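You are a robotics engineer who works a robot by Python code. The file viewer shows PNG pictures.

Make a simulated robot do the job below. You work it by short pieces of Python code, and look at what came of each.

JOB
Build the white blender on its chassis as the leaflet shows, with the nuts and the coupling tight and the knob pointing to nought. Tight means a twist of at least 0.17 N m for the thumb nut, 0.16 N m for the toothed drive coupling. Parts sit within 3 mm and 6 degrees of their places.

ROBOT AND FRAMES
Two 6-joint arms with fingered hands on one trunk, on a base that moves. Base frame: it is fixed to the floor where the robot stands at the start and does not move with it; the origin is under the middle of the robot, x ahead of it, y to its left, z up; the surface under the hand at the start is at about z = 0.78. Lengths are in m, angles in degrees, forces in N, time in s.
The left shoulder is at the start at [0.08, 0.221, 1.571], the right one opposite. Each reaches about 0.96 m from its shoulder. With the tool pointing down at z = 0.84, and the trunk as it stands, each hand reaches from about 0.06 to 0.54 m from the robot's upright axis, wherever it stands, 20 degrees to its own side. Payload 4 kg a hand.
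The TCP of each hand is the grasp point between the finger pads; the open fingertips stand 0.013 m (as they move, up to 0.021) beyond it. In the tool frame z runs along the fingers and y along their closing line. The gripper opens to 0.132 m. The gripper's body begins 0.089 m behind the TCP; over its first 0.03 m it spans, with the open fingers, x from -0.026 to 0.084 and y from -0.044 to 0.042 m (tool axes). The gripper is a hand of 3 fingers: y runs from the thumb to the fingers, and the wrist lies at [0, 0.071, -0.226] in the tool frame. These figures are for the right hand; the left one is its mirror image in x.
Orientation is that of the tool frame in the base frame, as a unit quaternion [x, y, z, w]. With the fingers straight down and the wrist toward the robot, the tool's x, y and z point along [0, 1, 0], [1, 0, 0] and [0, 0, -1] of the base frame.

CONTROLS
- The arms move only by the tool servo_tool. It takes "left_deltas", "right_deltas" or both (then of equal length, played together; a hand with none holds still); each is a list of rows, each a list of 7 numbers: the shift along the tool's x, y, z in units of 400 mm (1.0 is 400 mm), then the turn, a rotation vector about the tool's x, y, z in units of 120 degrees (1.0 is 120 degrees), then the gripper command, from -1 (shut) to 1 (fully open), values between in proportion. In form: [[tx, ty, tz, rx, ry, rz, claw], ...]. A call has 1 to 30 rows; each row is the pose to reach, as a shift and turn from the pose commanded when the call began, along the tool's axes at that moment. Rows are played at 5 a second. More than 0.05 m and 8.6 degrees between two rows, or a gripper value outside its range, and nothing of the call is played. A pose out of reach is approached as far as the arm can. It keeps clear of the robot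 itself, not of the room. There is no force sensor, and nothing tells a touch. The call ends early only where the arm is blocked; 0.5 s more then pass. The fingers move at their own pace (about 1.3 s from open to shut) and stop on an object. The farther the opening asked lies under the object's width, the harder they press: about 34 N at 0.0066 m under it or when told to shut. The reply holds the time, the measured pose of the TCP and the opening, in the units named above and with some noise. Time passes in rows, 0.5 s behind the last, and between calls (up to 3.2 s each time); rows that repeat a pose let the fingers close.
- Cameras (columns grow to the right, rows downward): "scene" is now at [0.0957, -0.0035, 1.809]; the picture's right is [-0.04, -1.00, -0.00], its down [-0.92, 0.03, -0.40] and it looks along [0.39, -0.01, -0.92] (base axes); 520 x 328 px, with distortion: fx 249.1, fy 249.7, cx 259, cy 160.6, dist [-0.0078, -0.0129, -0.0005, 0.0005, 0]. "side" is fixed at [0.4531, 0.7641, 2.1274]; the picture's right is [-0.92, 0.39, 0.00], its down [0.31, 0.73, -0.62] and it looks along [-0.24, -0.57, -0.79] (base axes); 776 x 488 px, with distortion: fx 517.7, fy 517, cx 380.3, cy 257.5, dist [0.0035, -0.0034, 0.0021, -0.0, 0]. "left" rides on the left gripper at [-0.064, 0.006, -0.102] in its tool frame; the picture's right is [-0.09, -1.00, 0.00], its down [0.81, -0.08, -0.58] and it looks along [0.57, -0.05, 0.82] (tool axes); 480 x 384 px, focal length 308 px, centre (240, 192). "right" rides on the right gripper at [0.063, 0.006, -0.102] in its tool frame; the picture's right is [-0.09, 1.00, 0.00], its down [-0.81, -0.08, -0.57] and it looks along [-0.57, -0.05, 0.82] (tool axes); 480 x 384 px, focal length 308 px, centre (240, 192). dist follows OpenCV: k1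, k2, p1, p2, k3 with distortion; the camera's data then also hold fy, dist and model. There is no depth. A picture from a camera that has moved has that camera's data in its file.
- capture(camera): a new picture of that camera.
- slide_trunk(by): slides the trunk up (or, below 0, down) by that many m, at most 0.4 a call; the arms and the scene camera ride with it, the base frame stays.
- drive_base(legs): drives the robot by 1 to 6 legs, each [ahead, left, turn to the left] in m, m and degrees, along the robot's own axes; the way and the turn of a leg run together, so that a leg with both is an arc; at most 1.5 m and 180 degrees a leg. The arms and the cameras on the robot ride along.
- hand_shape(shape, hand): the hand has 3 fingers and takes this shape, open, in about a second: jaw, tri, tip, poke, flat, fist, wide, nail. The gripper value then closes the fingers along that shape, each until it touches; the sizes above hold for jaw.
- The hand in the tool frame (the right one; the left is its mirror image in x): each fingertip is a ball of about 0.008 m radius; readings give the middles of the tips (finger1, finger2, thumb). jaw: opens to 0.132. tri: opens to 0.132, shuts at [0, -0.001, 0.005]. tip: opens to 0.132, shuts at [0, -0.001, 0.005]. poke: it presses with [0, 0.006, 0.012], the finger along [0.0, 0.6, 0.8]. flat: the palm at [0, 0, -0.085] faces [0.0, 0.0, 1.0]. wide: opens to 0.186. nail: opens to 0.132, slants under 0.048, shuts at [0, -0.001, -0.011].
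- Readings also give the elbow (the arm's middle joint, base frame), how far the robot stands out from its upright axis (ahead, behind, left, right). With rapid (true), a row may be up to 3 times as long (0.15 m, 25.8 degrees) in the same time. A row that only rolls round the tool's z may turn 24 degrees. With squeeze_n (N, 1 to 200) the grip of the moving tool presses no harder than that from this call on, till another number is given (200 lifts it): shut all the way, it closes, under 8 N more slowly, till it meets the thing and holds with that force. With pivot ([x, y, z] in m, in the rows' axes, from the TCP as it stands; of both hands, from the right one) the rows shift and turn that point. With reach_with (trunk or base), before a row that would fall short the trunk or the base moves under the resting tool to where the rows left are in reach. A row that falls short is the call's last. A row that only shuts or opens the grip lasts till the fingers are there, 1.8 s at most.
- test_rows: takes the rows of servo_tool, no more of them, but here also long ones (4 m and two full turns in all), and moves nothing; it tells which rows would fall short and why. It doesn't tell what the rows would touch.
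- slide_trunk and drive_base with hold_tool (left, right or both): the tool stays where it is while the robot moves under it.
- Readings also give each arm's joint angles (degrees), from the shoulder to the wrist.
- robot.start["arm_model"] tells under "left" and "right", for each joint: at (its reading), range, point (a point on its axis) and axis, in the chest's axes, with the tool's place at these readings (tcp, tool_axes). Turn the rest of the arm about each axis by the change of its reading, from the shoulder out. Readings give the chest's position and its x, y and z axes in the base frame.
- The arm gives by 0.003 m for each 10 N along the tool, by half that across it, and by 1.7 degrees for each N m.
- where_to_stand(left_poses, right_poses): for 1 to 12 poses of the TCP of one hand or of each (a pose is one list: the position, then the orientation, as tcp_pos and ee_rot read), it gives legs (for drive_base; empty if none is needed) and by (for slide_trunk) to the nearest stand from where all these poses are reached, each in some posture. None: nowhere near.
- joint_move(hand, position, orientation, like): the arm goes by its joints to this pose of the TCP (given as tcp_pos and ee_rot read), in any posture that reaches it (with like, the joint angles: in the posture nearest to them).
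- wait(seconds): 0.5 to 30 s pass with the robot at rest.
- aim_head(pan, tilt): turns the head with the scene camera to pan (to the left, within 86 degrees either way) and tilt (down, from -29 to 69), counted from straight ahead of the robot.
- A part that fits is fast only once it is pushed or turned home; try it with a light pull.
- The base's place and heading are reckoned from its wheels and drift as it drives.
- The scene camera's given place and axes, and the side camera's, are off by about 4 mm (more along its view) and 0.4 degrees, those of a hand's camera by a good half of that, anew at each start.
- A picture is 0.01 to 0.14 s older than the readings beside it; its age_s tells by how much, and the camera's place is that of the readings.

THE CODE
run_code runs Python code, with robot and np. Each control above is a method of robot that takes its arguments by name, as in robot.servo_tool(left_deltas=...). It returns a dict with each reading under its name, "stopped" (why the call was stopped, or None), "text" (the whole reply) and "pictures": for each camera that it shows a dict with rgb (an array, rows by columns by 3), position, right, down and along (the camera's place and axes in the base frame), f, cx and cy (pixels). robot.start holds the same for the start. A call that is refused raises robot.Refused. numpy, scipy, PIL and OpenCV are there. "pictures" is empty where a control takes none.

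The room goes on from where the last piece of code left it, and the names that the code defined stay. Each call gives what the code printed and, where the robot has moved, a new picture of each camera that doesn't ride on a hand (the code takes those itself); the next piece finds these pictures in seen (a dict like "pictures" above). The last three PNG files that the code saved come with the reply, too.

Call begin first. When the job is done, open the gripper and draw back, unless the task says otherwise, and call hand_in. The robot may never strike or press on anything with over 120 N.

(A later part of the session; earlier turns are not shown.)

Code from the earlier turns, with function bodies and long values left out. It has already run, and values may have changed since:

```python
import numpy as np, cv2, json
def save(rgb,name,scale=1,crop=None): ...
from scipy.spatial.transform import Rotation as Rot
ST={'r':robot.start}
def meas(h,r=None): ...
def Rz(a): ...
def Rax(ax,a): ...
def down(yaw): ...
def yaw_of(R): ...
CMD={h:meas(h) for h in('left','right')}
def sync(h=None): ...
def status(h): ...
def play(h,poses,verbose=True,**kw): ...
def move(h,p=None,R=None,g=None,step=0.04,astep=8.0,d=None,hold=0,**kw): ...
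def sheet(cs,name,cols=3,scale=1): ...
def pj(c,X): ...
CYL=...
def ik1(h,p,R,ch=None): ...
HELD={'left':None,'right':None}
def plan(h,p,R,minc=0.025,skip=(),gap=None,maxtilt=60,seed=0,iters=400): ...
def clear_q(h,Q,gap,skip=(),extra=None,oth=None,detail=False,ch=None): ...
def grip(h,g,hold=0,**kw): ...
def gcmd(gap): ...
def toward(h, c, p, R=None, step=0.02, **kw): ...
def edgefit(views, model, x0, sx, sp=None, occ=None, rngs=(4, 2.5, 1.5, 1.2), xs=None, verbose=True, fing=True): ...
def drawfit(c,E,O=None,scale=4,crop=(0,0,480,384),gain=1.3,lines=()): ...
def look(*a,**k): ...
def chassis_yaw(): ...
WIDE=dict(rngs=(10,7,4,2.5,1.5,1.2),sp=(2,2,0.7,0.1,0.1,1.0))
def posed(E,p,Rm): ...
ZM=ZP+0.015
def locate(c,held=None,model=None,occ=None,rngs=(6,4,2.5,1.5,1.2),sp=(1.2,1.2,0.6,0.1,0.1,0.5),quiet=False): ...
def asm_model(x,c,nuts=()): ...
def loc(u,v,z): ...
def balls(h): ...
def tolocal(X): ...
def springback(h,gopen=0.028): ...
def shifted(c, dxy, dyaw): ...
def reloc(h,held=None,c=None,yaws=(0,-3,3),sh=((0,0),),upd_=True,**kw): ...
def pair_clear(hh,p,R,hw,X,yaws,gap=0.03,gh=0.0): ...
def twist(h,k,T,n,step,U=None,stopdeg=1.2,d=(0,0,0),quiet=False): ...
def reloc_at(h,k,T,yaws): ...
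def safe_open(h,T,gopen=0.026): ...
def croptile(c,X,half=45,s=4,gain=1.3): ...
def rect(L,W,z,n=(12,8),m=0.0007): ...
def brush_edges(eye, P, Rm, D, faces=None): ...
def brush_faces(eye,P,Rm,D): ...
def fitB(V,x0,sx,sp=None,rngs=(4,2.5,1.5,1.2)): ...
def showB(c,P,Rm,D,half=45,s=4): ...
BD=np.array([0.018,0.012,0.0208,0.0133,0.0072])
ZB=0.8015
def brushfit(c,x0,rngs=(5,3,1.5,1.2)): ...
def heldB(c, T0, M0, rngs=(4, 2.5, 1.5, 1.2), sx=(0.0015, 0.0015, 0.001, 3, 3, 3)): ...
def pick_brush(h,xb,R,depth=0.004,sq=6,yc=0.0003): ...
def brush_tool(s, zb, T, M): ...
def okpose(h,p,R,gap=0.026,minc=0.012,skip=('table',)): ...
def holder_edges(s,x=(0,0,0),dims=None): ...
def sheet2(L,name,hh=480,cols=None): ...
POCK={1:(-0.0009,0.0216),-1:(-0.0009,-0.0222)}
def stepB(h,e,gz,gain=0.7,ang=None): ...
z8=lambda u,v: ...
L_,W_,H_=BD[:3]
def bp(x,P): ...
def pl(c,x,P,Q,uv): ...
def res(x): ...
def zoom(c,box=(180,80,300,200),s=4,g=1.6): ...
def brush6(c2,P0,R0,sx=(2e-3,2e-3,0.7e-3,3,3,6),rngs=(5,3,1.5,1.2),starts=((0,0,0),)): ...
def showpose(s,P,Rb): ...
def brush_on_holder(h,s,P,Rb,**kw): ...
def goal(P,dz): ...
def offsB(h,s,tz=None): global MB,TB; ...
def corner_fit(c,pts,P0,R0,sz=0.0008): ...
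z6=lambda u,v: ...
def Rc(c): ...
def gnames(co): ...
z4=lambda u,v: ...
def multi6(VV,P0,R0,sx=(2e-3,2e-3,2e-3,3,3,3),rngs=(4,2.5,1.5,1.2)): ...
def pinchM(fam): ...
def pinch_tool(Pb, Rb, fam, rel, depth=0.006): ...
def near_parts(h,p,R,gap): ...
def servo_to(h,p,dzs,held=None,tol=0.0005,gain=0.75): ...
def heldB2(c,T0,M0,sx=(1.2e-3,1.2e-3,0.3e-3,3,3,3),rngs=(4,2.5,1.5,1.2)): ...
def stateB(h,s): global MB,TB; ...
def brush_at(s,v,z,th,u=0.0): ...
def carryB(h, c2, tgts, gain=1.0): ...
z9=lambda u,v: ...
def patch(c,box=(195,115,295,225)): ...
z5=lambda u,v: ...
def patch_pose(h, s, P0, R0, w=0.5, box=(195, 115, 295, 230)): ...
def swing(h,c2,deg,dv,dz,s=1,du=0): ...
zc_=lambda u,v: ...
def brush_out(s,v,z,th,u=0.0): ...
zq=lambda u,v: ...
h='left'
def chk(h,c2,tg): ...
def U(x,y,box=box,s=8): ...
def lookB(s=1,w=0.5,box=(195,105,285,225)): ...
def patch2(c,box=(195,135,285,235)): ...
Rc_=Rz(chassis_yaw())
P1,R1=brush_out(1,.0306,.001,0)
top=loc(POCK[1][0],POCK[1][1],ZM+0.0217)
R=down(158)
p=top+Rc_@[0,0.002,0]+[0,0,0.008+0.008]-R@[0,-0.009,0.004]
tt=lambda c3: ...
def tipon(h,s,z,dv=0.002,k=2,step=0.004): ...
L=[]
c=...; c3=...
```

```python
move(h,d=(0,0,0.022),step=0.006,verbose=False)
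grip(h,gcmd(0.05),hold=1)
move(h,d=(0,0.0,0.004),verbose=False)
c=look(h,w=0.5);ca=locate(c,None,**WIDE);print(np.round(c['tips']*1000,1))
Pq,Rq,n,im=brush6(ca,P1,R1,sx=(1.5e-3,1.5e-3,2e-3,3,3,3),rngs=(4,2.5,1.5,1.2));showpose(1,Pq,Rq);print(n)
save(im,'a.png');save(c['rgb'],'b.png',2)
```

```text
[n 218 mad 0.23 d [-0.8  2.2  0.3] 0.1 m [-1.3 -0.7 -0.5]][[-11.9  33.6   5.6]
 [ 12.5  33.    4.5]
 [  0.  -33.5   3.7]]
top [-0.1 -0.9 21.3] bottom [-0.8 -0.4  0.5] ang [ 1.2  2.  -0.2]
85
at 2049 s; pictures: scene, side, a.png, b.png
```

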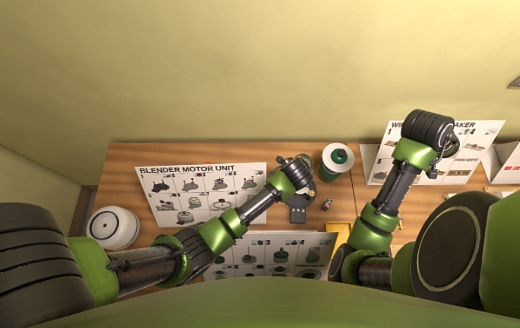

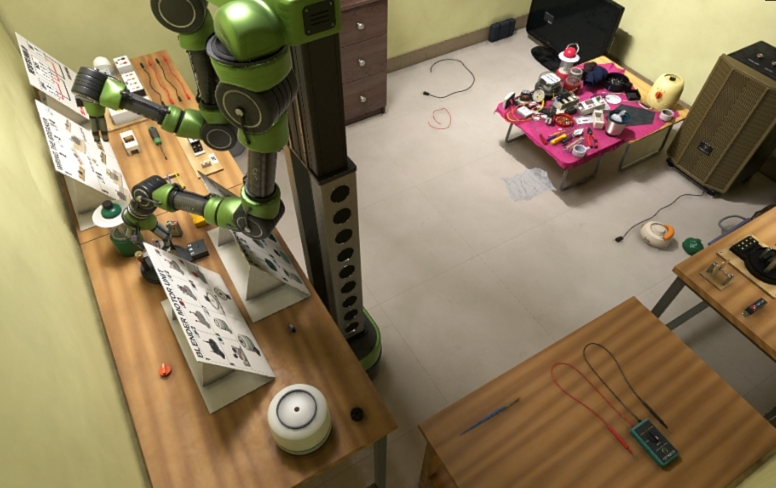

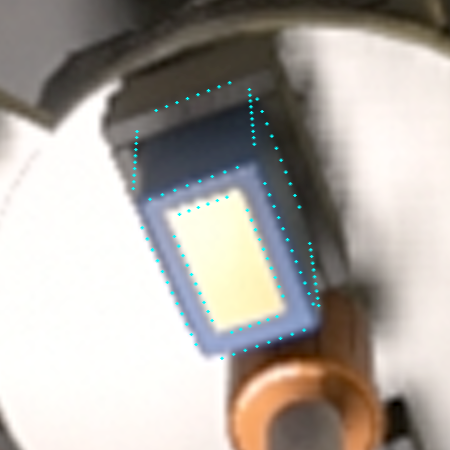

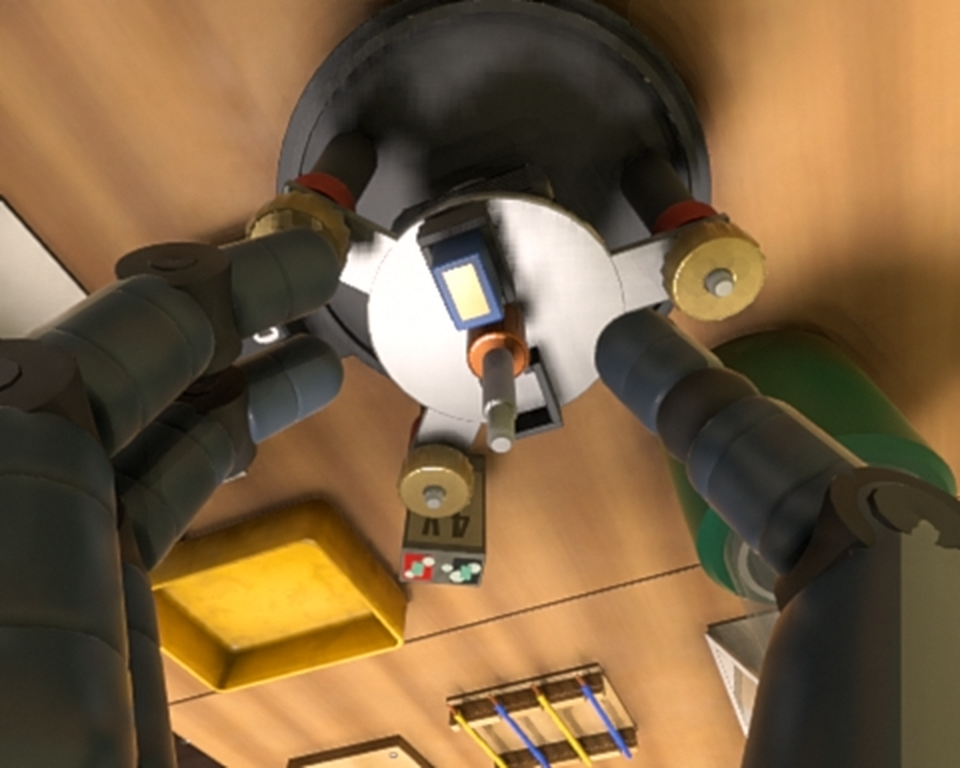

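```python
for fam in (1,-1,0,2,3):
    try:
        M,G=pinchM(fam);P1r,R1r=brush_out(-1,.0306,.006,0);p,R=pinch_tool(P1r,R1r,fam,0);print(fam,np.round(G,4),'yaw',round(yaw_of(R),1),[np.round(R1r.T@(p+R@np.array(t)-P1r)*1000,1) for t in([-.012,.008,.005],[.012,.008,.005],[0,-.009,.004])])
    except Exception as e: print(fam,e)
```

```text
1 [0.006  0.     0.0043] yaw -26.4 [array([-19.5,   2.4,  -6.7]), array([ 1. , -9.9, -6.7]), array([-0.5, 10.8, -5.7])]
-1 [-0.006   0.      0.0043] yaw -144.4 [array([ 1. ,  9.9, -6.7]), array([-19.5,  -2.4,  -6.7]), array([ -0.5, -10.8,  -5.7])]
0 [0.     0.     0.0043] yaw -85.4 [array([-4.1,  6.2, -6.7]), array([-4.1, -6.2, -6.7]), array([ 4.6,  0. , -5.7])]
2 [0.012  0.     0.0043] yaw -12.2 [array([-45.3,  -1.4,  -6.7]), array([ -4.1, -13.7,  -6.7]), array([-15.9,  21.6,  -5.7])]
3 [0.018  0.     0.0043] yaw -6.8 [array([-81.3,  -5.1,  -6.7]), array([-19.5, -17.5,  -6.7]), array([-41.7,  32.4,  -5.7])]
at 2049 s; pictures: none, as the robot has not moved
```

```python
xb1=np.array([0.378,-0.042,105.0])
Pb=np.r_[xb1[:2],ZB]
print('pick')
for rel in (-20,-10,0,10,20):
    p,R=pinch_tool(Pb,Rz(105),-1,rel);q,m=ik1(h,p,R);print(rel,round(yaw_of(R)),round(float(m)),clear_q(h,q[None],0.03,('table',),detail=True),np.round(q))
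    for th in (0,-6):
        P1r,R1r=brush_out(-1,.0306,.005,th);p,R=pinch_tool(P1r,R1r,-1,rel);q,m=ik1(h,p,R);print('     place',th,round(float(m)),clear_q(h,q[None],0.005,('table',)+tuple(CYL),detail=True),round(float(near_parts(h,p,R,0.005)),4),np.round(q))
```

```text
pick
-20 -136 22 (-0.04, 'fixed', (0, 29)) [-73. -35.   0.  91. -40. -93. -64.]
     place 0 -99 (0.053, 'fixed', (0, 27)) -0.0013 [-65.  45.   0.  12. -50. -82. -76.]
     place -6 -99 (0.064, 'fixed', (0, 27)) -0.0008 [-66.  45.   0.  12. -52. -88. -79.]
-10 -134 25 (-0.021, 'fixed', (0, 29)) [-65. -41.   0.  96. -43. -79. -64.]
     place 0 16 (0.045, 'fixed', (0, 27)) 0.0012 [-63.  36.   0.  31. -46. -80. -79.]
     place -6 -99 (0.045, 'fixed', (0, 27)) 0.0015 [-65.  45.   0.  12. -49. -79. -74.]
0 -134 21 (0.008, 'fixed', (0, 29)) [  -1.  -45.    0.   99.  -51.  -31. -102.]
     place 0 36 (0.062, 'fixed', (0, 27)) 0.0015 [-61.  25.   0.  51. -41. -78. -83.]
     place -6 26 (0.051, 'fixed', (0, 27)) 0.0023 [-63.  31.   0.  41. -44. -80. -81.]
10 -134 24 (0.015, 'column', (0, 35)) [ 76. -42.   0. 100.  43. -41. 115.]
     place 0 42 (0.059, 'fixed', (0, 34)) 0.0016 [-58.  18.   0.  63. -36. -73. -83.]
     place -6 39 (0.068, 'fixed', (0, 27)) 0.0023 [-60.  22.   0.  56. -39. -76. -83.]
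20 -136 21 (0.048, 'fixed', (0, 9)) [ 86. -37.   0.  98.  39. -57. 116.]
     place 0 50 (0.043, 'fixed', (0, 34)) 0.0016 [-55.  12.   0.  70. -30. -65. -83.]
     place -6 45 (0.054, 'fixed', (0, 34)) 0.0024 [-57.  15.   0.  66. -34. -70. -83.]
at 2049 s; pictures: none, as the robot has not moved
```

```python
grip(h,gcmd(0.036),hold=0)
move(h,d=(0,0.005,0.04),step=0.015,verbose=False)
HELD[h]=None
p,R=pinch_tool(Pb,Rz(105),-1,15,0.005)
for dz in (0,0.02,0.04):
    q,m=ik1(h,p+[0,0,dz],R);print(round(float(m)),clear_q(h,q[None],0.03,('table',),detail=True),np.round(q))
try:
    poses=plan(h,p+[0,0,0.04],R,iters=1500)
except Exception as e: print(e)
```

```text
25 (0.042, 'column', (0, 35)) [ 82. -40.   0.  99.  41. -50. 115.]
24 (0.041, 'column', (0, 35)) [ 82. -42.   0. 104.  40. -52. 117.]
22 (0.04, 'column', (0, 35)) [ 82. -44.   0. 108.  38. -54. 119.]
plan left: 72 rows, clear (0.028, 'fixed', (20, 15)) goal q [ 82. -44.   0. 108.  38. -54. 119.] max tilt 60
at 2051 s; pictures: scene, side
```

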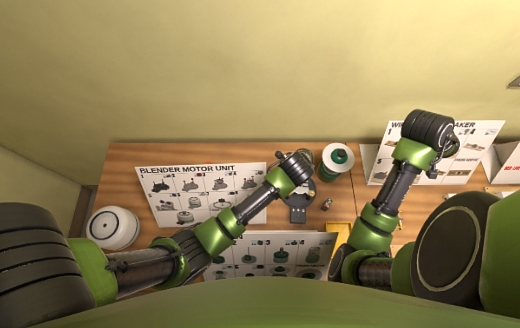

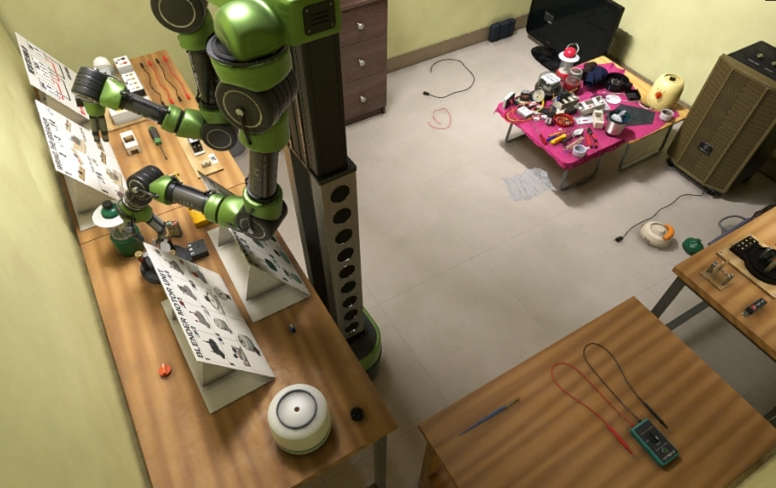

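```python
import time,io,contextlib
def bestplan(h,p,R,tilts=(40,50,60),seeds=range(4),iters=800,**kw):
    sync(h);best=None
    for mt in tilts:
        for sd in seeds:
            f=io.StringIO()
            try:
                with contextlib.redirect_stdout(f): ps=plan(h,p,R,maxtilt=mt,seed=sd,iters=iters,**kw)
            except RuntimeError as e:
                if 'goal' in str(e): raise
                continue
            if best is None or len(ps)<len(best[0]): best=(ps,f.getvalue())
        if best: break
    if best is None: raise RuntimeError('no path')
    print(best[1].strip());return best[0]
def runplan(h,poses):
    for i in range(0,len(poses),10):
        r=play(h,poses[i:i+10],verbose=False)
        if i+10<len(poses):
            nxt=poses[i+10][0];pm,Rm=meas(h)
            if np.linalg.norm(nxt-pm)<0.048 and np.degrees(Rot.from_matrix(poses[i+10][1]@Rm.T).magnitude())<8.4: sync(h)
t0=time.time();poses=bestplan(h,p+[0,0,0.04],R);print(time.time()-t0)
print([np.round(x[0],2).tolist() for x in poses[::5]])
```

```text
plan left: 76 rows, clear (0.028, 'fixed', (0, 34)) goal q [ 82. -44.   0. 108.  38. -54. 119.] max tilt 48
60.286653995513916
[[0.71, -0.39, 0.96], [0.78, -0.33, 0.98], [0.81, -0.3, 1.0], [0.78, -0.14, 1.01], [0.79, 0.03, 0.99], [0.73, 0.17, 1.01], [0.61, 0.28, 1.04], [0.45, 0.35, 1.07], [0.42, 0.27, 1.01], [0.39, 0.17, 0.96], [0.36, 0.09, 0.94], [0.34, 0.11, 0.93], [0.31, 0.09, 0.91], [0.31, 0.05, 0.88], [0.33, -0.0, 0.85], [0.38, -0.04, 0.84]]
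at 2051 s; pictures: none, as the robot has not moved
```

```python
for yw in range(125,230,10):
    R=down(yw);p=np.r_[xb1[:2],ZB-0.0005];q,m=ik1(h,p,R);print(yw,round(float(m)),clear_q(h,q[None],0.03,('table',),detail=True),np.round(q))
print(np.round(ik1(h,*CMD[h])[0]))
```

```text
125 21 (0.017, 'column', (0, 35)) [ 72. -33.   0.  96.  27. -94.  39.]
135 24 (0.028, 'column', (0, 35)) [ 76. -34.   0.  97.  29. -91.  43.]
145 27 (0.04, 'column', (0, 35)) [ 80. -35.   0.  97.  32. -88.  47.]
155 23 (0.042, 'fixed', (0, 27)) [ 84. -37.   0.  98.  35. -84.  51.]
165 19 (0.041, 'fixed', (0, 28)) [ 88. -38.   0.  98.  37. -80.  55.]
175 16 (0.038, 'fixed', (0, 28)) [ 91. -40.   0.  98.  40. -75.  59.]
185 13 (0.035, 'fixed', (0, 28)) [ 94. -41.   0.  99.  42. -70.  63.]
195 13 (0.032, 'fixed', (0, 28)) [ 94. -42.   0.  99.  45. -64.  68.]
205 16 (0.026, 'fixed', (0, 29)) [ 91. -44.   0.  99.  49. -55.  76.]
215 21 (0.015, 'column', (0, 35)) [ 77. -45.   0.  99.  52. -39.  92.]
225 17 (-0.055, 'column', (0, 35)) [  28.  -46.    0.   99.  -20.  -15. -155.]
[ -52.    5.    0.   90.  -16.  -58. -155.]
at 2051 s; pictures: none, as the robot has not moved
```

```python
runplan(h,poses);print(status(h))
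c=look(h,w=0.5)
xb=brushfit(c,xb1,rngs=(9,6,3,1.5,1.2));print(xb)
E=brush_edges(c['position'],np.r_[xb[:2],ZB],Rz(xb[2]),BD);u,v=pj(c,np.r_[xb[:2],ZB]).astype(int)
save(drawfit(c,E,None,6,(u-50,v-60,u+50,v+40)),'a.png');save(c['rgb'],'b.png',2)
```

```text
left t=2071.6 p=[ 0.382  -0.0435  0.8409] yaw=-134.9 err_mm=[ 0.   1.4 -1.1] rot_err=[ 0.  -0.1 -0.1] gap=0.0358 q=[86.9, -43.4, 0.0, 108.0, 38.8, -57.2, 115.4]
[  0.3797  -0.0441 104.5883]
at 2072 s; pictures: scene, side, a.png, b.png
```

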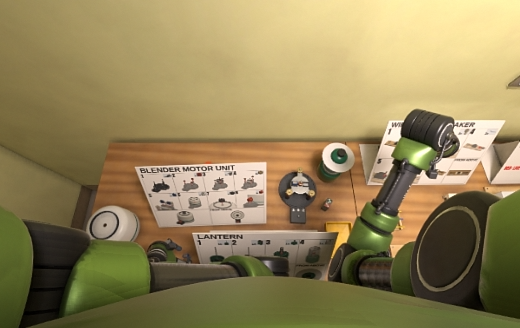

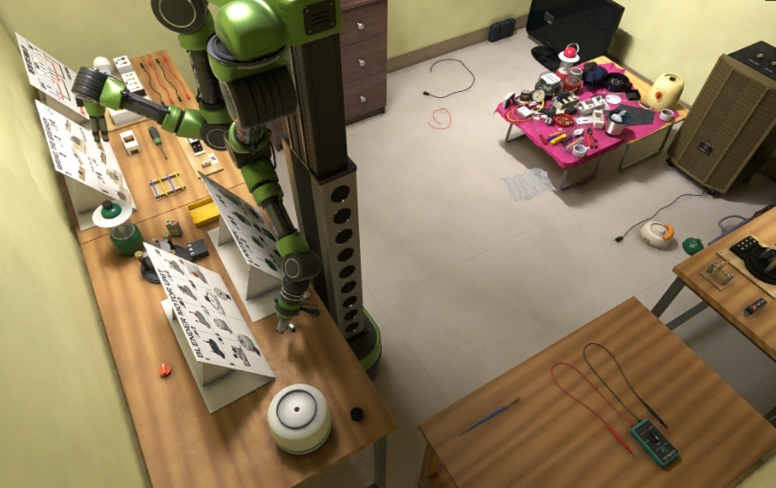

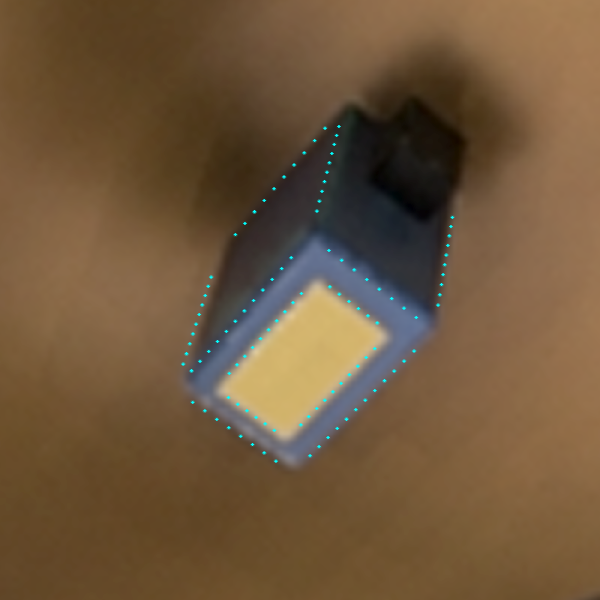

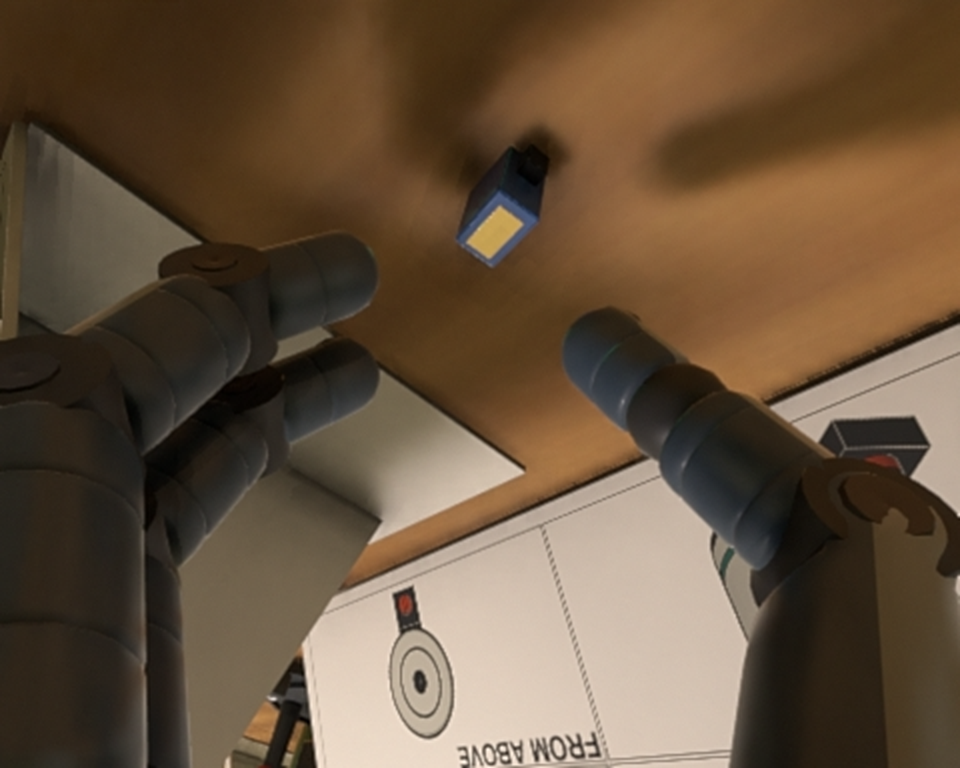

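```python
def upfit(VV,x0,sz=2e-3,rngs=(4,2.5,1.5,1.2)):
    def ed(x,c): return brush_edges(c['position'],x[:3],Rz(x[3]),BD,brush_faces(c['position'],x0[:3],Rz(x0[3]),BD))
    x,cs,O,sd=edgefit(VV,ed,np.array(x0,float),[2e-3,2e-3,sz,4],rngs=rngs,verbose=False);return x
x4=upfit([c],np.r_[xb[:2],ZB,xb[2]],4e-3);print(x4)
VV=[c]
for dz in (0.02,0.008):
    p,R=pinch_tool(x4[:3],Rz(x4[3]),-1,15,0.0055)
    toward(h,c,p+[0,0,dz],R,step=0.006)
    c=look(h,w=0.5);VV.append(c);x4=upfit([c],x4,3e-3);print(x4,np.round(c['tp']-p,4))
print(upfit(VV,x4,4e-3))
E=brush_edges(c['position'],x4[:3],Rz(x4[3]),BD);u,v=pj(c,x4[:3]).astype(int)
save(drawfit(c,E,None,6,(u-60,v-70,u+60,v+40)),'a.png')
```

```text
[  0.3795  -0.044    0.8019 104.4951]
[  0.38    -0.0441   0.8016 104.7509] [0.0007 0.0002 0.0193]
[  0.3798  -0.0438   0.8017 103.9433] [-0.0003  0.0003  0.0077]
[  0.3799  -0.044    0.8016 105.5649]
at 2075 s; pictures: scene, side, a.png
```

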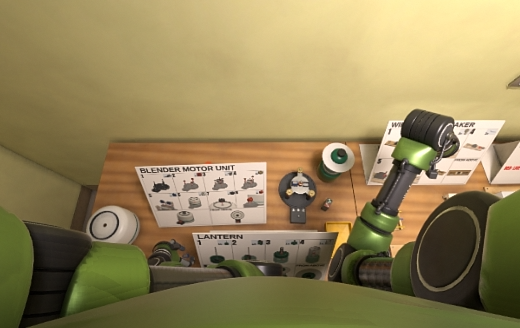

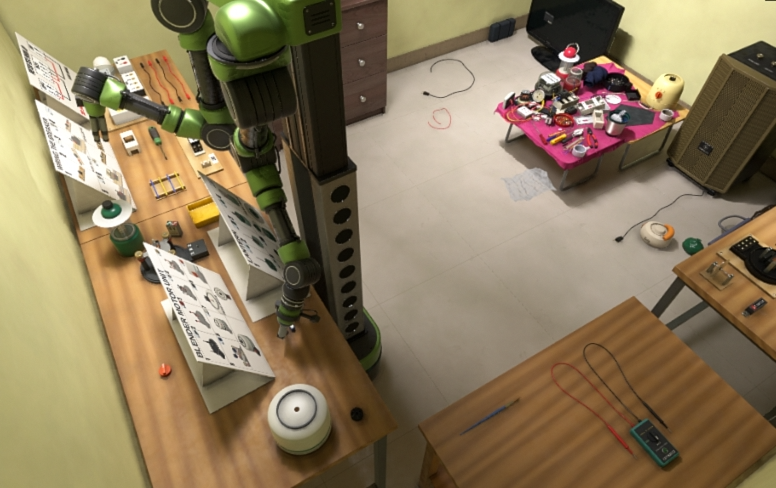

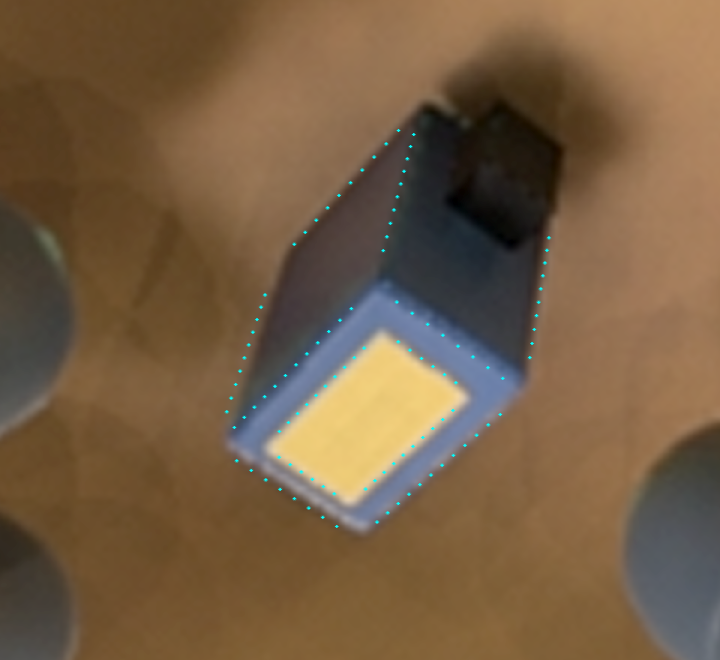

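```python
p,R=pinch_tool(x4[:3],Rz(104.5),-1,15,0.0055)
toward(h,c,p,R,step=0.003)
c=look(h,w=0.5);x4=upfit([c],x4,1e-3);p,R=pinch_tool(x4[:3],Rz(104.5),-1,15,0.0055);print(x4,np.round((c['tp']-p)*1000,1))
if np.linalg.norm(c['tp']-p)>0.0008: move(h,d=0.8*(p-c['tp']),verbose=False)
grip(h,gcmd(0.013),hold=2,squeeze_n=3)
c=look(h,w=0.5);x4=upfit([c],x4,1e-3);print(x4)
for t in c['tips']: print('  tip in brush',np.round(Rz(x4[3]).T@(c['tp']+c['tR']@t-x4[:3])*1000,1))
E=brush_edges(c['position'],x4[:3],Rz(x4[3]),BD);u,v=pj(c,x4[:3]).astype(int)
save(drawfit(c,E,None,6,(u-60,v-70,u+60,v+40)),'a.png')
```

```text
[  0.3801  -0.044    0.8026 103.8274] [ 0.2 -0.5  0.4]
[  0.3798  -0.0442   0.8026 104.2343]
  tip in brush [-2.4 14.6 -5.4]
  tip in brush [-22.8   2.5   0.1]
  tip in brush [  2.9 -16.8  -5.4]
at 2079 s; pictures: scene, side, a.png
```

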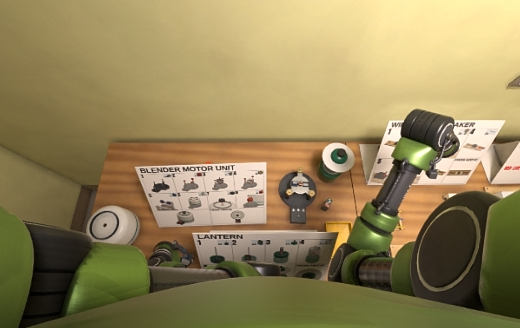

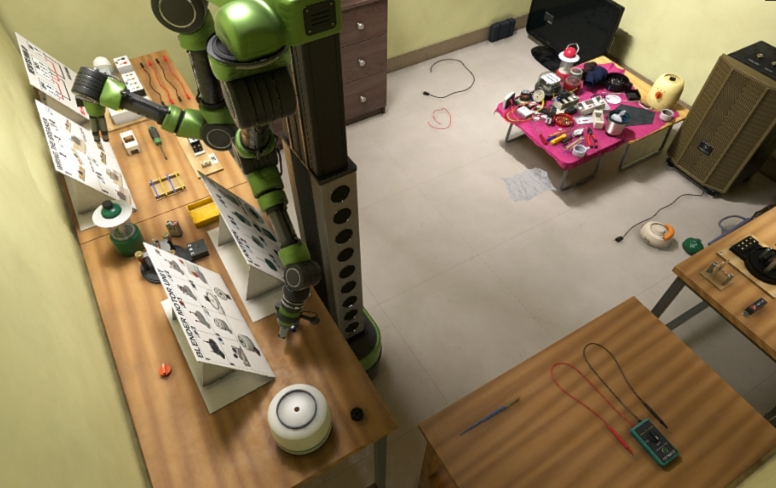

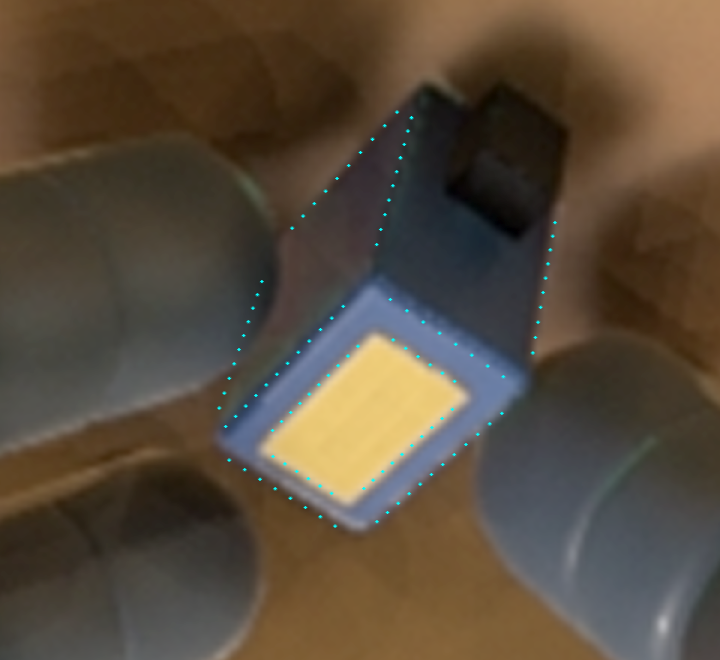

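```python
move(h,d=Rz(x4[3])@[0,0.0006,-0.0007],verbose=False)
r=grip(h,gcmd(0.0028),hold=4,squeeze_n=3);print(r['left_finger_gap'])
c=look(h,w=0.5);T0=c['tR'].T@(x4[:3]-c['tp']);M0=c['tR'].T@Rz(x4[3]);i1=zoom(c,(185,120,300,235),5)
move(h,d=(0,0,0.012),step=0.004,verbose=False)
c=look(h,w=0.5);TB,MB,n,im=heldB(c,T0,M0);print(np.round(TB*1000,1),np.round(T0*1000,1),np.round(np.degrees(Rot.from_matrix(M0.T@MB).as_rotvec()),1),n,patch2(c))
for t in c['tips']: print('  tip in brush',np.round(MB.T@(t-TB)*1000,1))
save(np.hstack([i1,zoom(c,(185,120,300,235),5)]),'a.png');save(im,'b.png')
```

```text
0.0065
[-4.4  1.7 -0.6] [-3.6 -0.4 -1.4] [-1.9 -0.3 -0.4] 74 [(204.5, 141.5, 290, [13.3, 22.0]), (231.0, 167.5, 529, [18.5, 28.5])]
  tip in brush [ 0.  13.4 -5.5]
  tip in brush [-17.8  -3.2  -0.1]
  tip in brush [  2.4 -13.4  -5.2]
at 2083 s; pictures: scene, side, a.png, b.png
```

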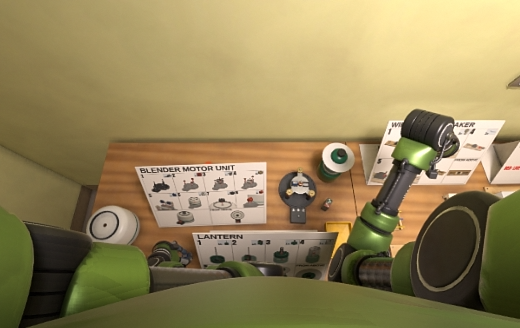

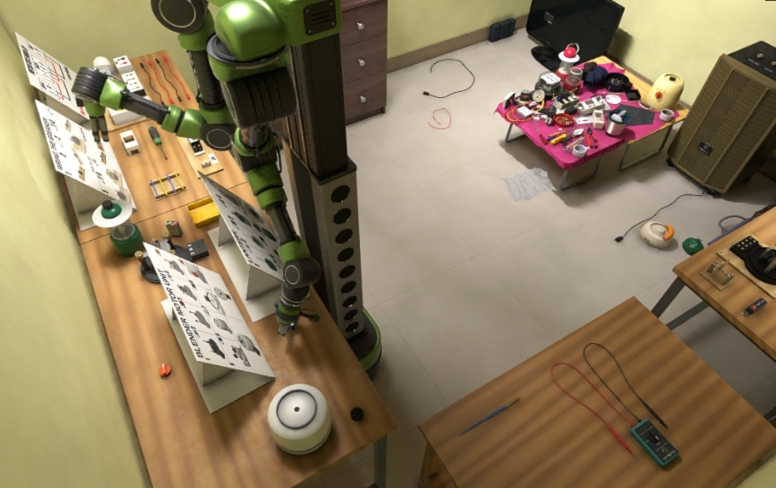

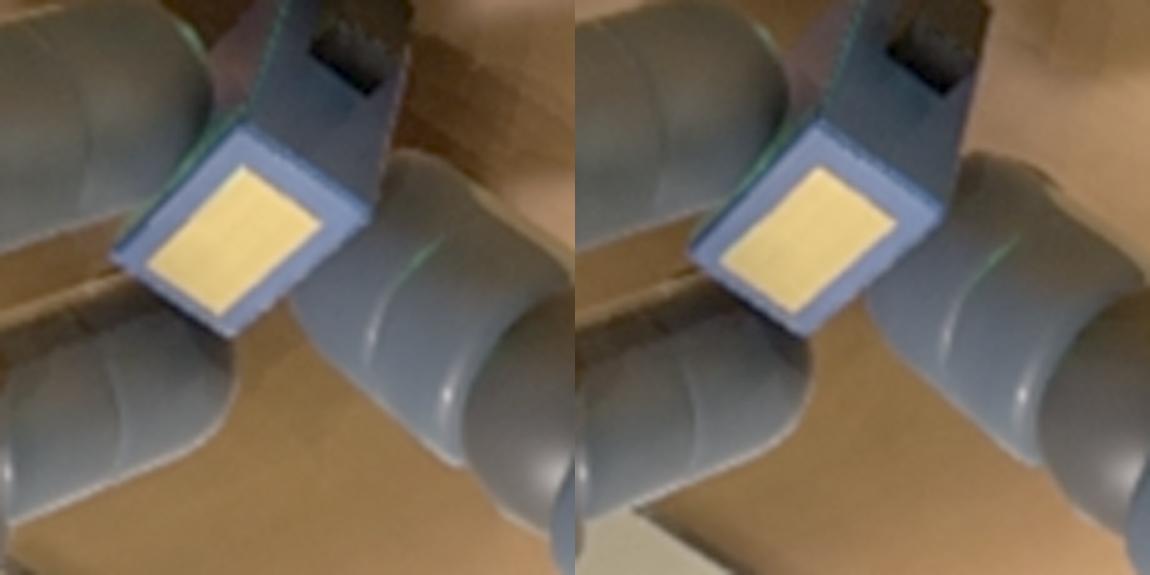

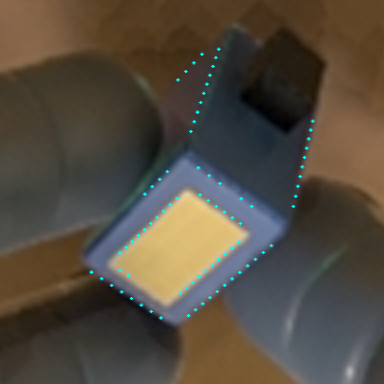

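```python
def chkB():
    global TB,MB
    c=look(h,w=0.5);T,M,n,im=heldB(c,TB,MB);print('T',np.round(T*1000,1),'d',np.round(np.degrees(Rot.from_matrix(M0.T@M).as_rotvec()),1),n,'gap',ST['r'][h+'_finger_gap'],np.round(c['tips'][:,1]*1000,1),[x for x in patch2(c) if 215<x[0]<250]);TB,MB=T,M;return im
L=[]
for i in range(3):
    move(h,d=(0,0,0.002*(-1)**i),verbose=False);robot.wait(seconds=6);L.append(chkB())
sheet(L,'a.png',3)
```

```text
T [-4.4  1.7 -0.5] d [-1.9 -0.3 -0.6] 72 gap 0.0065 [ 12.1   8.  -11.7] [(231.0, 167.5, 528, [18.4, 28.4])]
T [-4.5  1.7 -0.7] d [-1.9 -0.1 -0.2] 75 gap 0.0065 [ 12.1   8.  -11.7] [(231.0, 167.5, 529, [18.5, 28.5])]
T [-4.4  1.7 -0.5] d [-1.8 -0.2 -0.5] 72 gap 0.0065 [ 12.1   8.  -11.7] [(231.1, 167.6, 526, [18.4, 28.4])]
at 2104 s; pictures: scene, side, a.png
```

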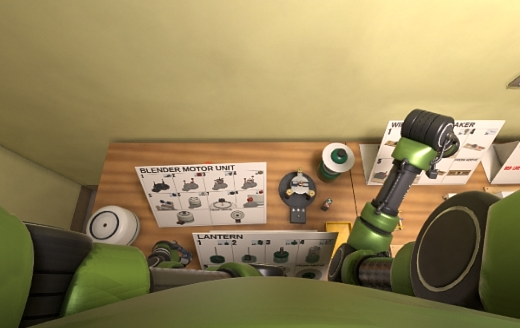

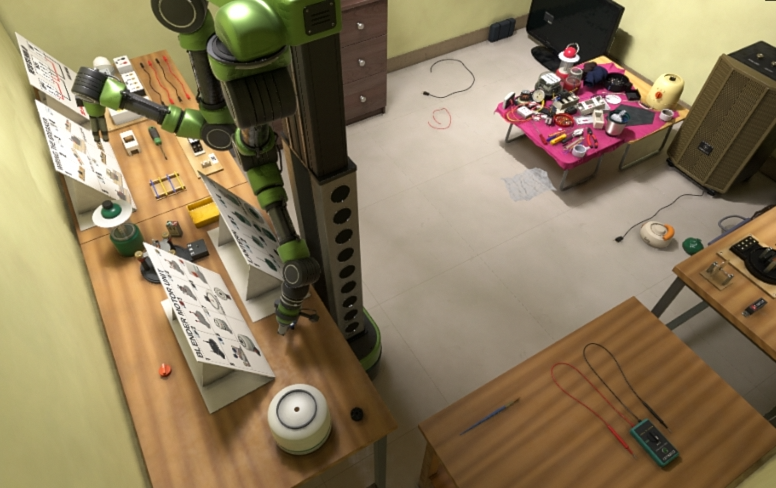

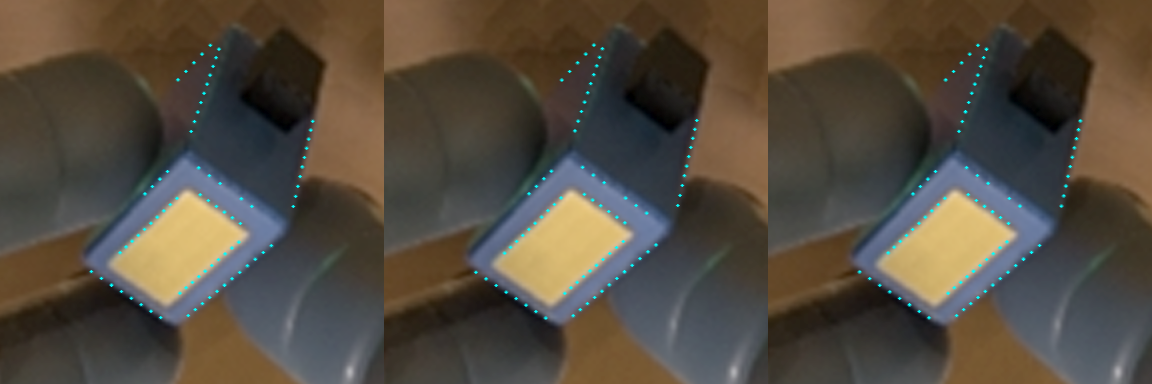

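```python
HELD[h]=np.array([[-0.004,0,0.010,0.014]])
move(h,d=(0,0,0.03),step=0.01,verbose=False)
def toolfor(P,Rb): R=Rb@MB.T;return P-R@TB,R
pg,Rg=toolfor(*brush_out(-1,.034,.060,-3))
q,m=ik1(h,pg,Rg);print(np.round(pg,3),np.round(q),m,clear_q(h,q[None],0.007,(),HELD[h],detail=True))
t0=time.time()
pm_,Rm_=np.array([0.62,0.20,0.92]),down(200)
print(np.round(ik1(h,pm_,Rm_)[0]))
posesA=bestplan(h,pm_,Rm_,tilts=(35,45,55),seeds=range(3),iters=500);print(time.time()-t0)
print([np.round(x[0],2).tolist() for x in posesA[::3]])
```

```text
[ 0.692 -0.467  0.938] [-57.  16.   0.  75. -31. -81. -89.] 34.36471950333987 (0.017, 'shaft', (0, 35))
[ 41.  -3.   0.  95.  22. -58. 144.]
plan left: 20 rows, clear (0.026, 'shell', (53, 35)) goal q [ 41.  -3.   0.  95.  22. -58. 144.] max tilt 16
1.019458293914795
[[0.38, -0.02, 0.85], [0.38, 0.07, 0.88], [0.36, 0.16, 0.91], [0.35, 0.24, 0.95], [0.44, 0.29, 0.96], [0.53, 0.26, 0.94], [0.62, 0.21, 0.92]]
at 2106 s; pictures: scene, side
```

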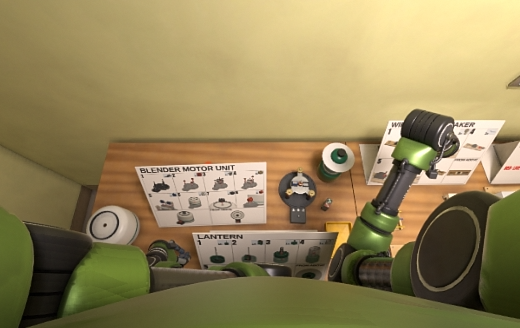

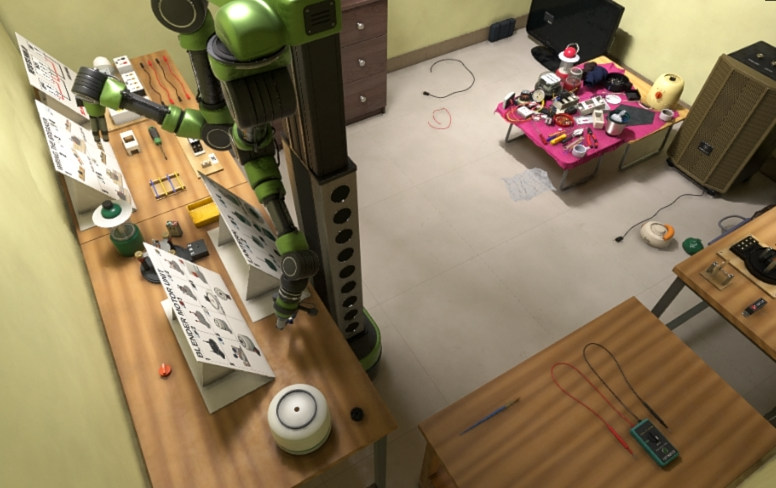

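```python
def slow(poses,n=2):
    out=[];lp,lR=CMD[h]
    for p_,R_,g_ in poses:
        rv=Rot.from_matrix(R_@lR.T).as_rotvec()
        for k in range(1,n+1): out.append((lp+(p_-lp)*k/n,Rot.from_rotvec(rv*k/n).as_matrix()@lR,g_))
        lp,lR=p_,R_
    return out
Rm_=down(150);print(np.round(ik1(h,pm_,Rm_)[0]))
posesA=bestplan(h,pm_,Rm_,tilts=(35,45,55),seeds=range(3),iters=500)
runplan(h,slow(posesA));im=chkB();save(im,'a.png')
t0=time.time();posesB=bestplan(h,pg,Rg,tilts=(35,45,55),seeds=range(3),iters=600);print(time.time()-t0)
print([np.round(x[0],2).tolist() for x in posesB[::3]])
```

```text
[ 45.   5.   0.  86.  40. -87.  95.]
plan left: 22 rows, clear (0.03, 'shell', (45, 35)) goal q [ 45.   5.   0.  86.  40. -87.  95.] max tilt 15
T [-4.7  1.3 -0.3] d [-2.   1.6 -0. ] 69 gap 0.0067 [ 12.1   8.  -11.7] [(231.5, 167.1, 447, [16.6, 26.9])]
plan left: 54 rows, clear (0.017, 'shaft', (282, 35)) goal q [-57.  16.   0.  75. -31. -81. -89.] max tilt 34
13.375616788864136
[[0.61, 0.23, 0.93], [0.61, 0.27, 0.92], [0.61, 0.31, 0.93], [0.61, 0.34, 0.93], [0.61, 0.36, 0.93], [0.61, 0.36, 0.93], [0.63, 0.34, 0.94], [0.69, 0.29, 0.95], [0.74, 0.24, 0.96], [0.77, 0.18, 0.96], [0.79, 0.12, 0.97], [0.8, 0.05, 0.98], [0.81, -0.05, 0.98], [0.83, -0.15, 1.0], [0.83, -0.24, 1.0], [0.81, -0.34, 1.01], [0.76, -0.43, 1.01], [0.71, -0.49, 0.99]]
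at 2119 s; pictures: scene, side, a.png
```

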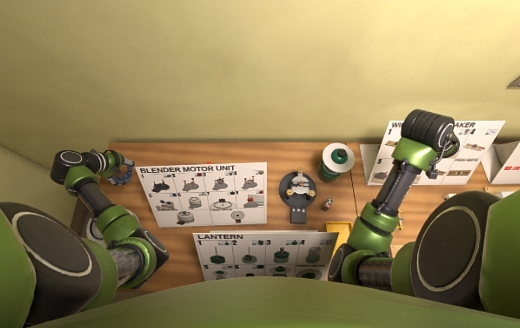

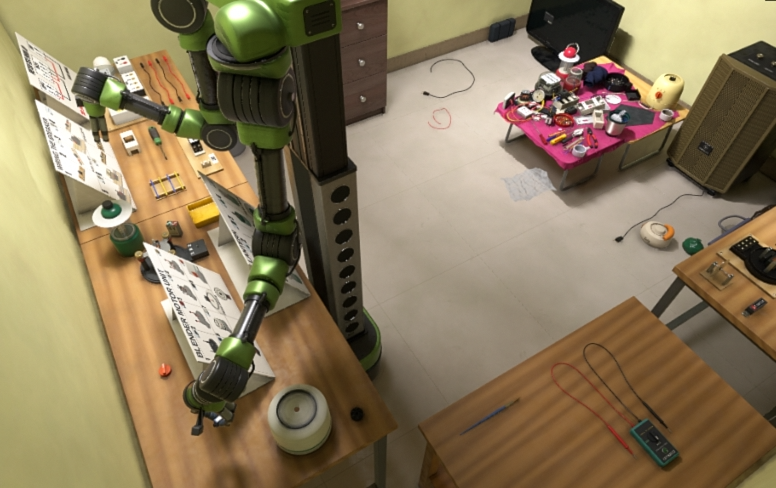

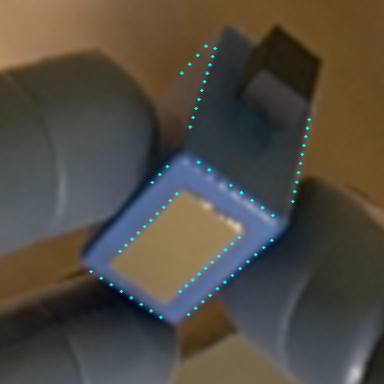

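```python
runplan(h,slow(posesB));im=chkB()
c=look(h,w=0.5);c2=locate(c,(TB,0.014,0.025),**WIDE);c2['B']=(c2['tp']+c2['tR']@TB,c2['tR']@MB);showpose(-1,*c2['B'])
save(im,'a.png');save(drawfit(c2,asm_model(c2['moff'],c2)+holder_edges(-1,c2['moff']),None,3,(80,0,420,280)),'b.png')
```

```text
T [-4.6  1.6 -0.8] d [-2.5 -0.4  1.6] 69 gap 0.0067 [ 12.1   8.  -11.7] [(231.9, 167.3, 610, [19.9, 30.4])]
[n 179 mad 0.22 d [ 0.8  0.9 -0.7] 0.4 m [ 0.1 -0.5 -0.7]]top [ 1.1  0.7 82.3] bottom [ 1.3  1.9 61.5] ang [ 3.4 -0.8  2.8]
at 2148 s; pictures: scene, side, a.png, b.png
```

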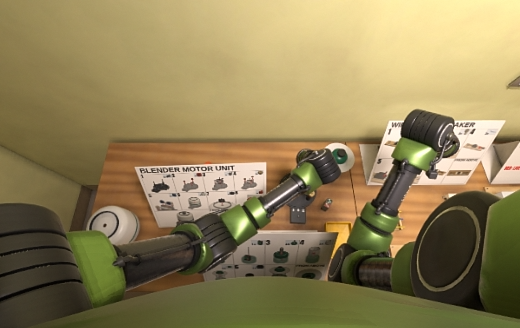

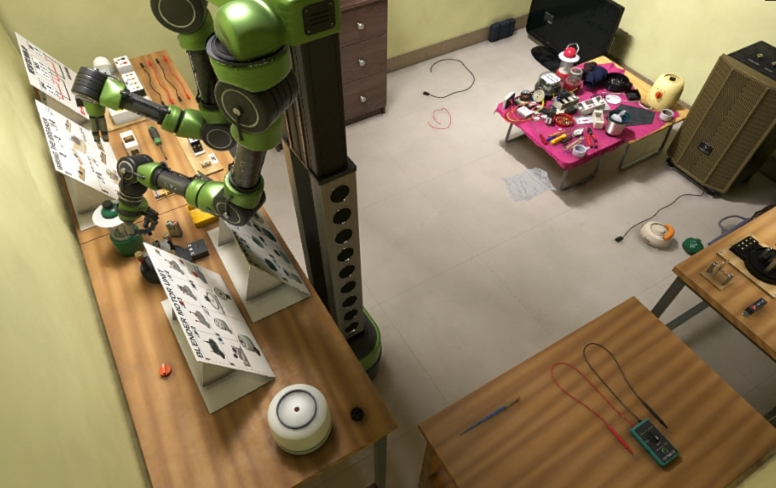

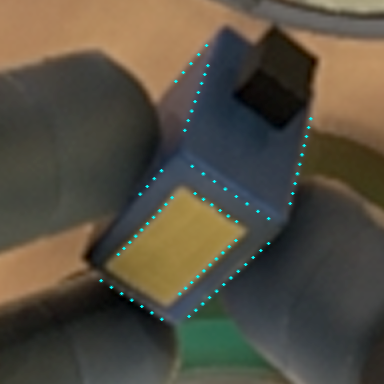

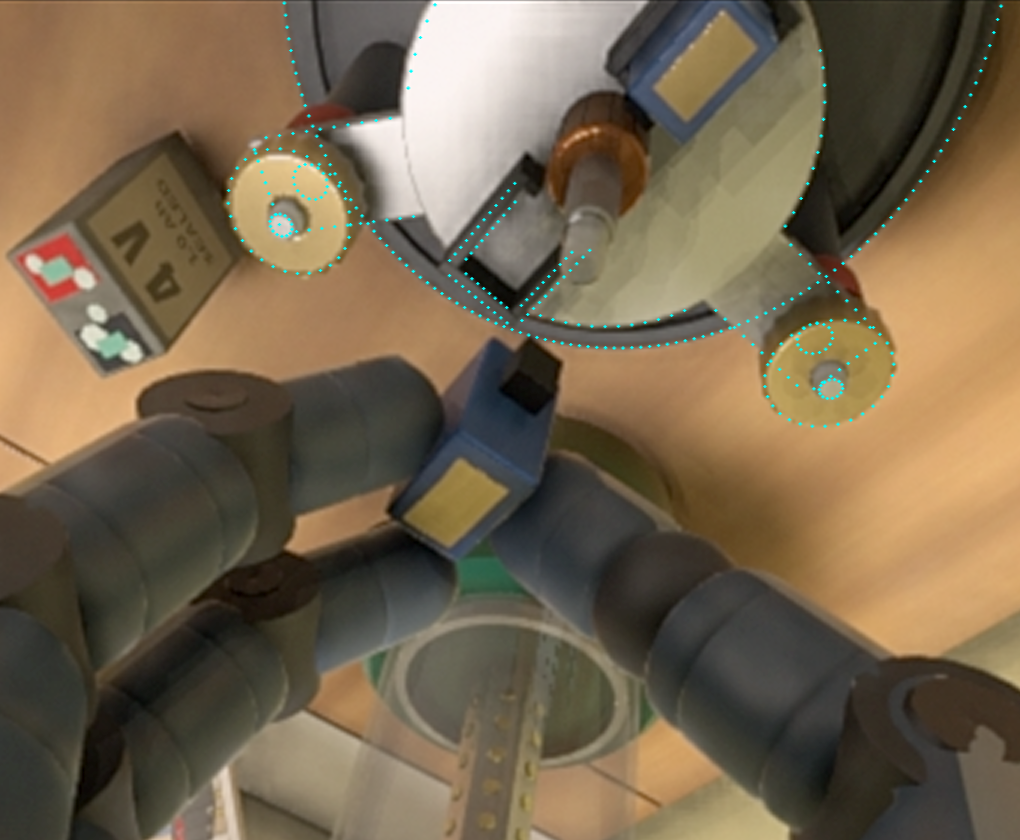

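```python
TB=np.array([-4.4,1.7,-0.55])*1e-3;MB=M0@Rot.from_rotvec(np.radians([-1.9,-0.2,-0.5])).as_matrix()
def topfit(VV,s,z0=0.0215):
    P1,R1=brush_out(s,.0303,z0-H_,0)
    def ed(x,c): return posed(rect(BD[0],BD[1],-0.0006)+rect(BD[3],BD[4],0,(10,6)),x[:3],Rot.from_rotvec(np.radians(x[3:])).as_matrix()@R1)
    x,cs,O,sd=edgefit(VV,ed,np.r_[P1,0,0,0],(2e-3,2e-3,3e-3,3,3,4),rngs=(4,2.5,1.5,1.2),verbose=False);showpose(s,x[:3],Rot.from_rotvec(np.radians(x[3:])).as_matrix()@R1);return x
x=topfit([ca,c2],1)
c2['B']=(c2['tp']+c2['tR']@TB,c2['tR']@MB)
tg=[brush_out(-1,.033,.045,-5),brush_out(-1,.0315,.025,-5)]
P0,R0_=c2['B']
for P1,R1 in tg+[brush_out(-1,.031,.005,-5)]:
    p,R=toolfor(P1,R1);q,m=ik1(h,p,R);print(round(float(m)),clear_q(h,q[None],0.007,('table',)+tuple(CYL),detail=True),round(float(near_parts(h,p,R,0.007)),4))
carryB(h,c2,tg)
c2=lookB(-1,box=(195,75,295,195));save(c2['im'],'a.png')
```

```text
top [ 0.2  0.2 22.8] bottom [-0.4 -0.1  2.1] ang [-0.8  1.5 -1.1]
35 (0.068, 'fixed', (0, 34)) 0.0169
38 (0.064, 'fixed', (0, 34)) 0.0116
41 (0.06, 'fixed', (0, 34)) 0.0031
top [ 0.7 -4.4 44.3] bottom [ 0.6 -2.6 23.6] ang [ 4.9  0.2 -0.2]
out [ 0.6 33.8 22.8] patch [(232.0, 167.3, 609, [20.3, 29.6])] moff [-0.3  0.2 -0.1]
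at 2153 s; pictures: scene, side, a.png
```

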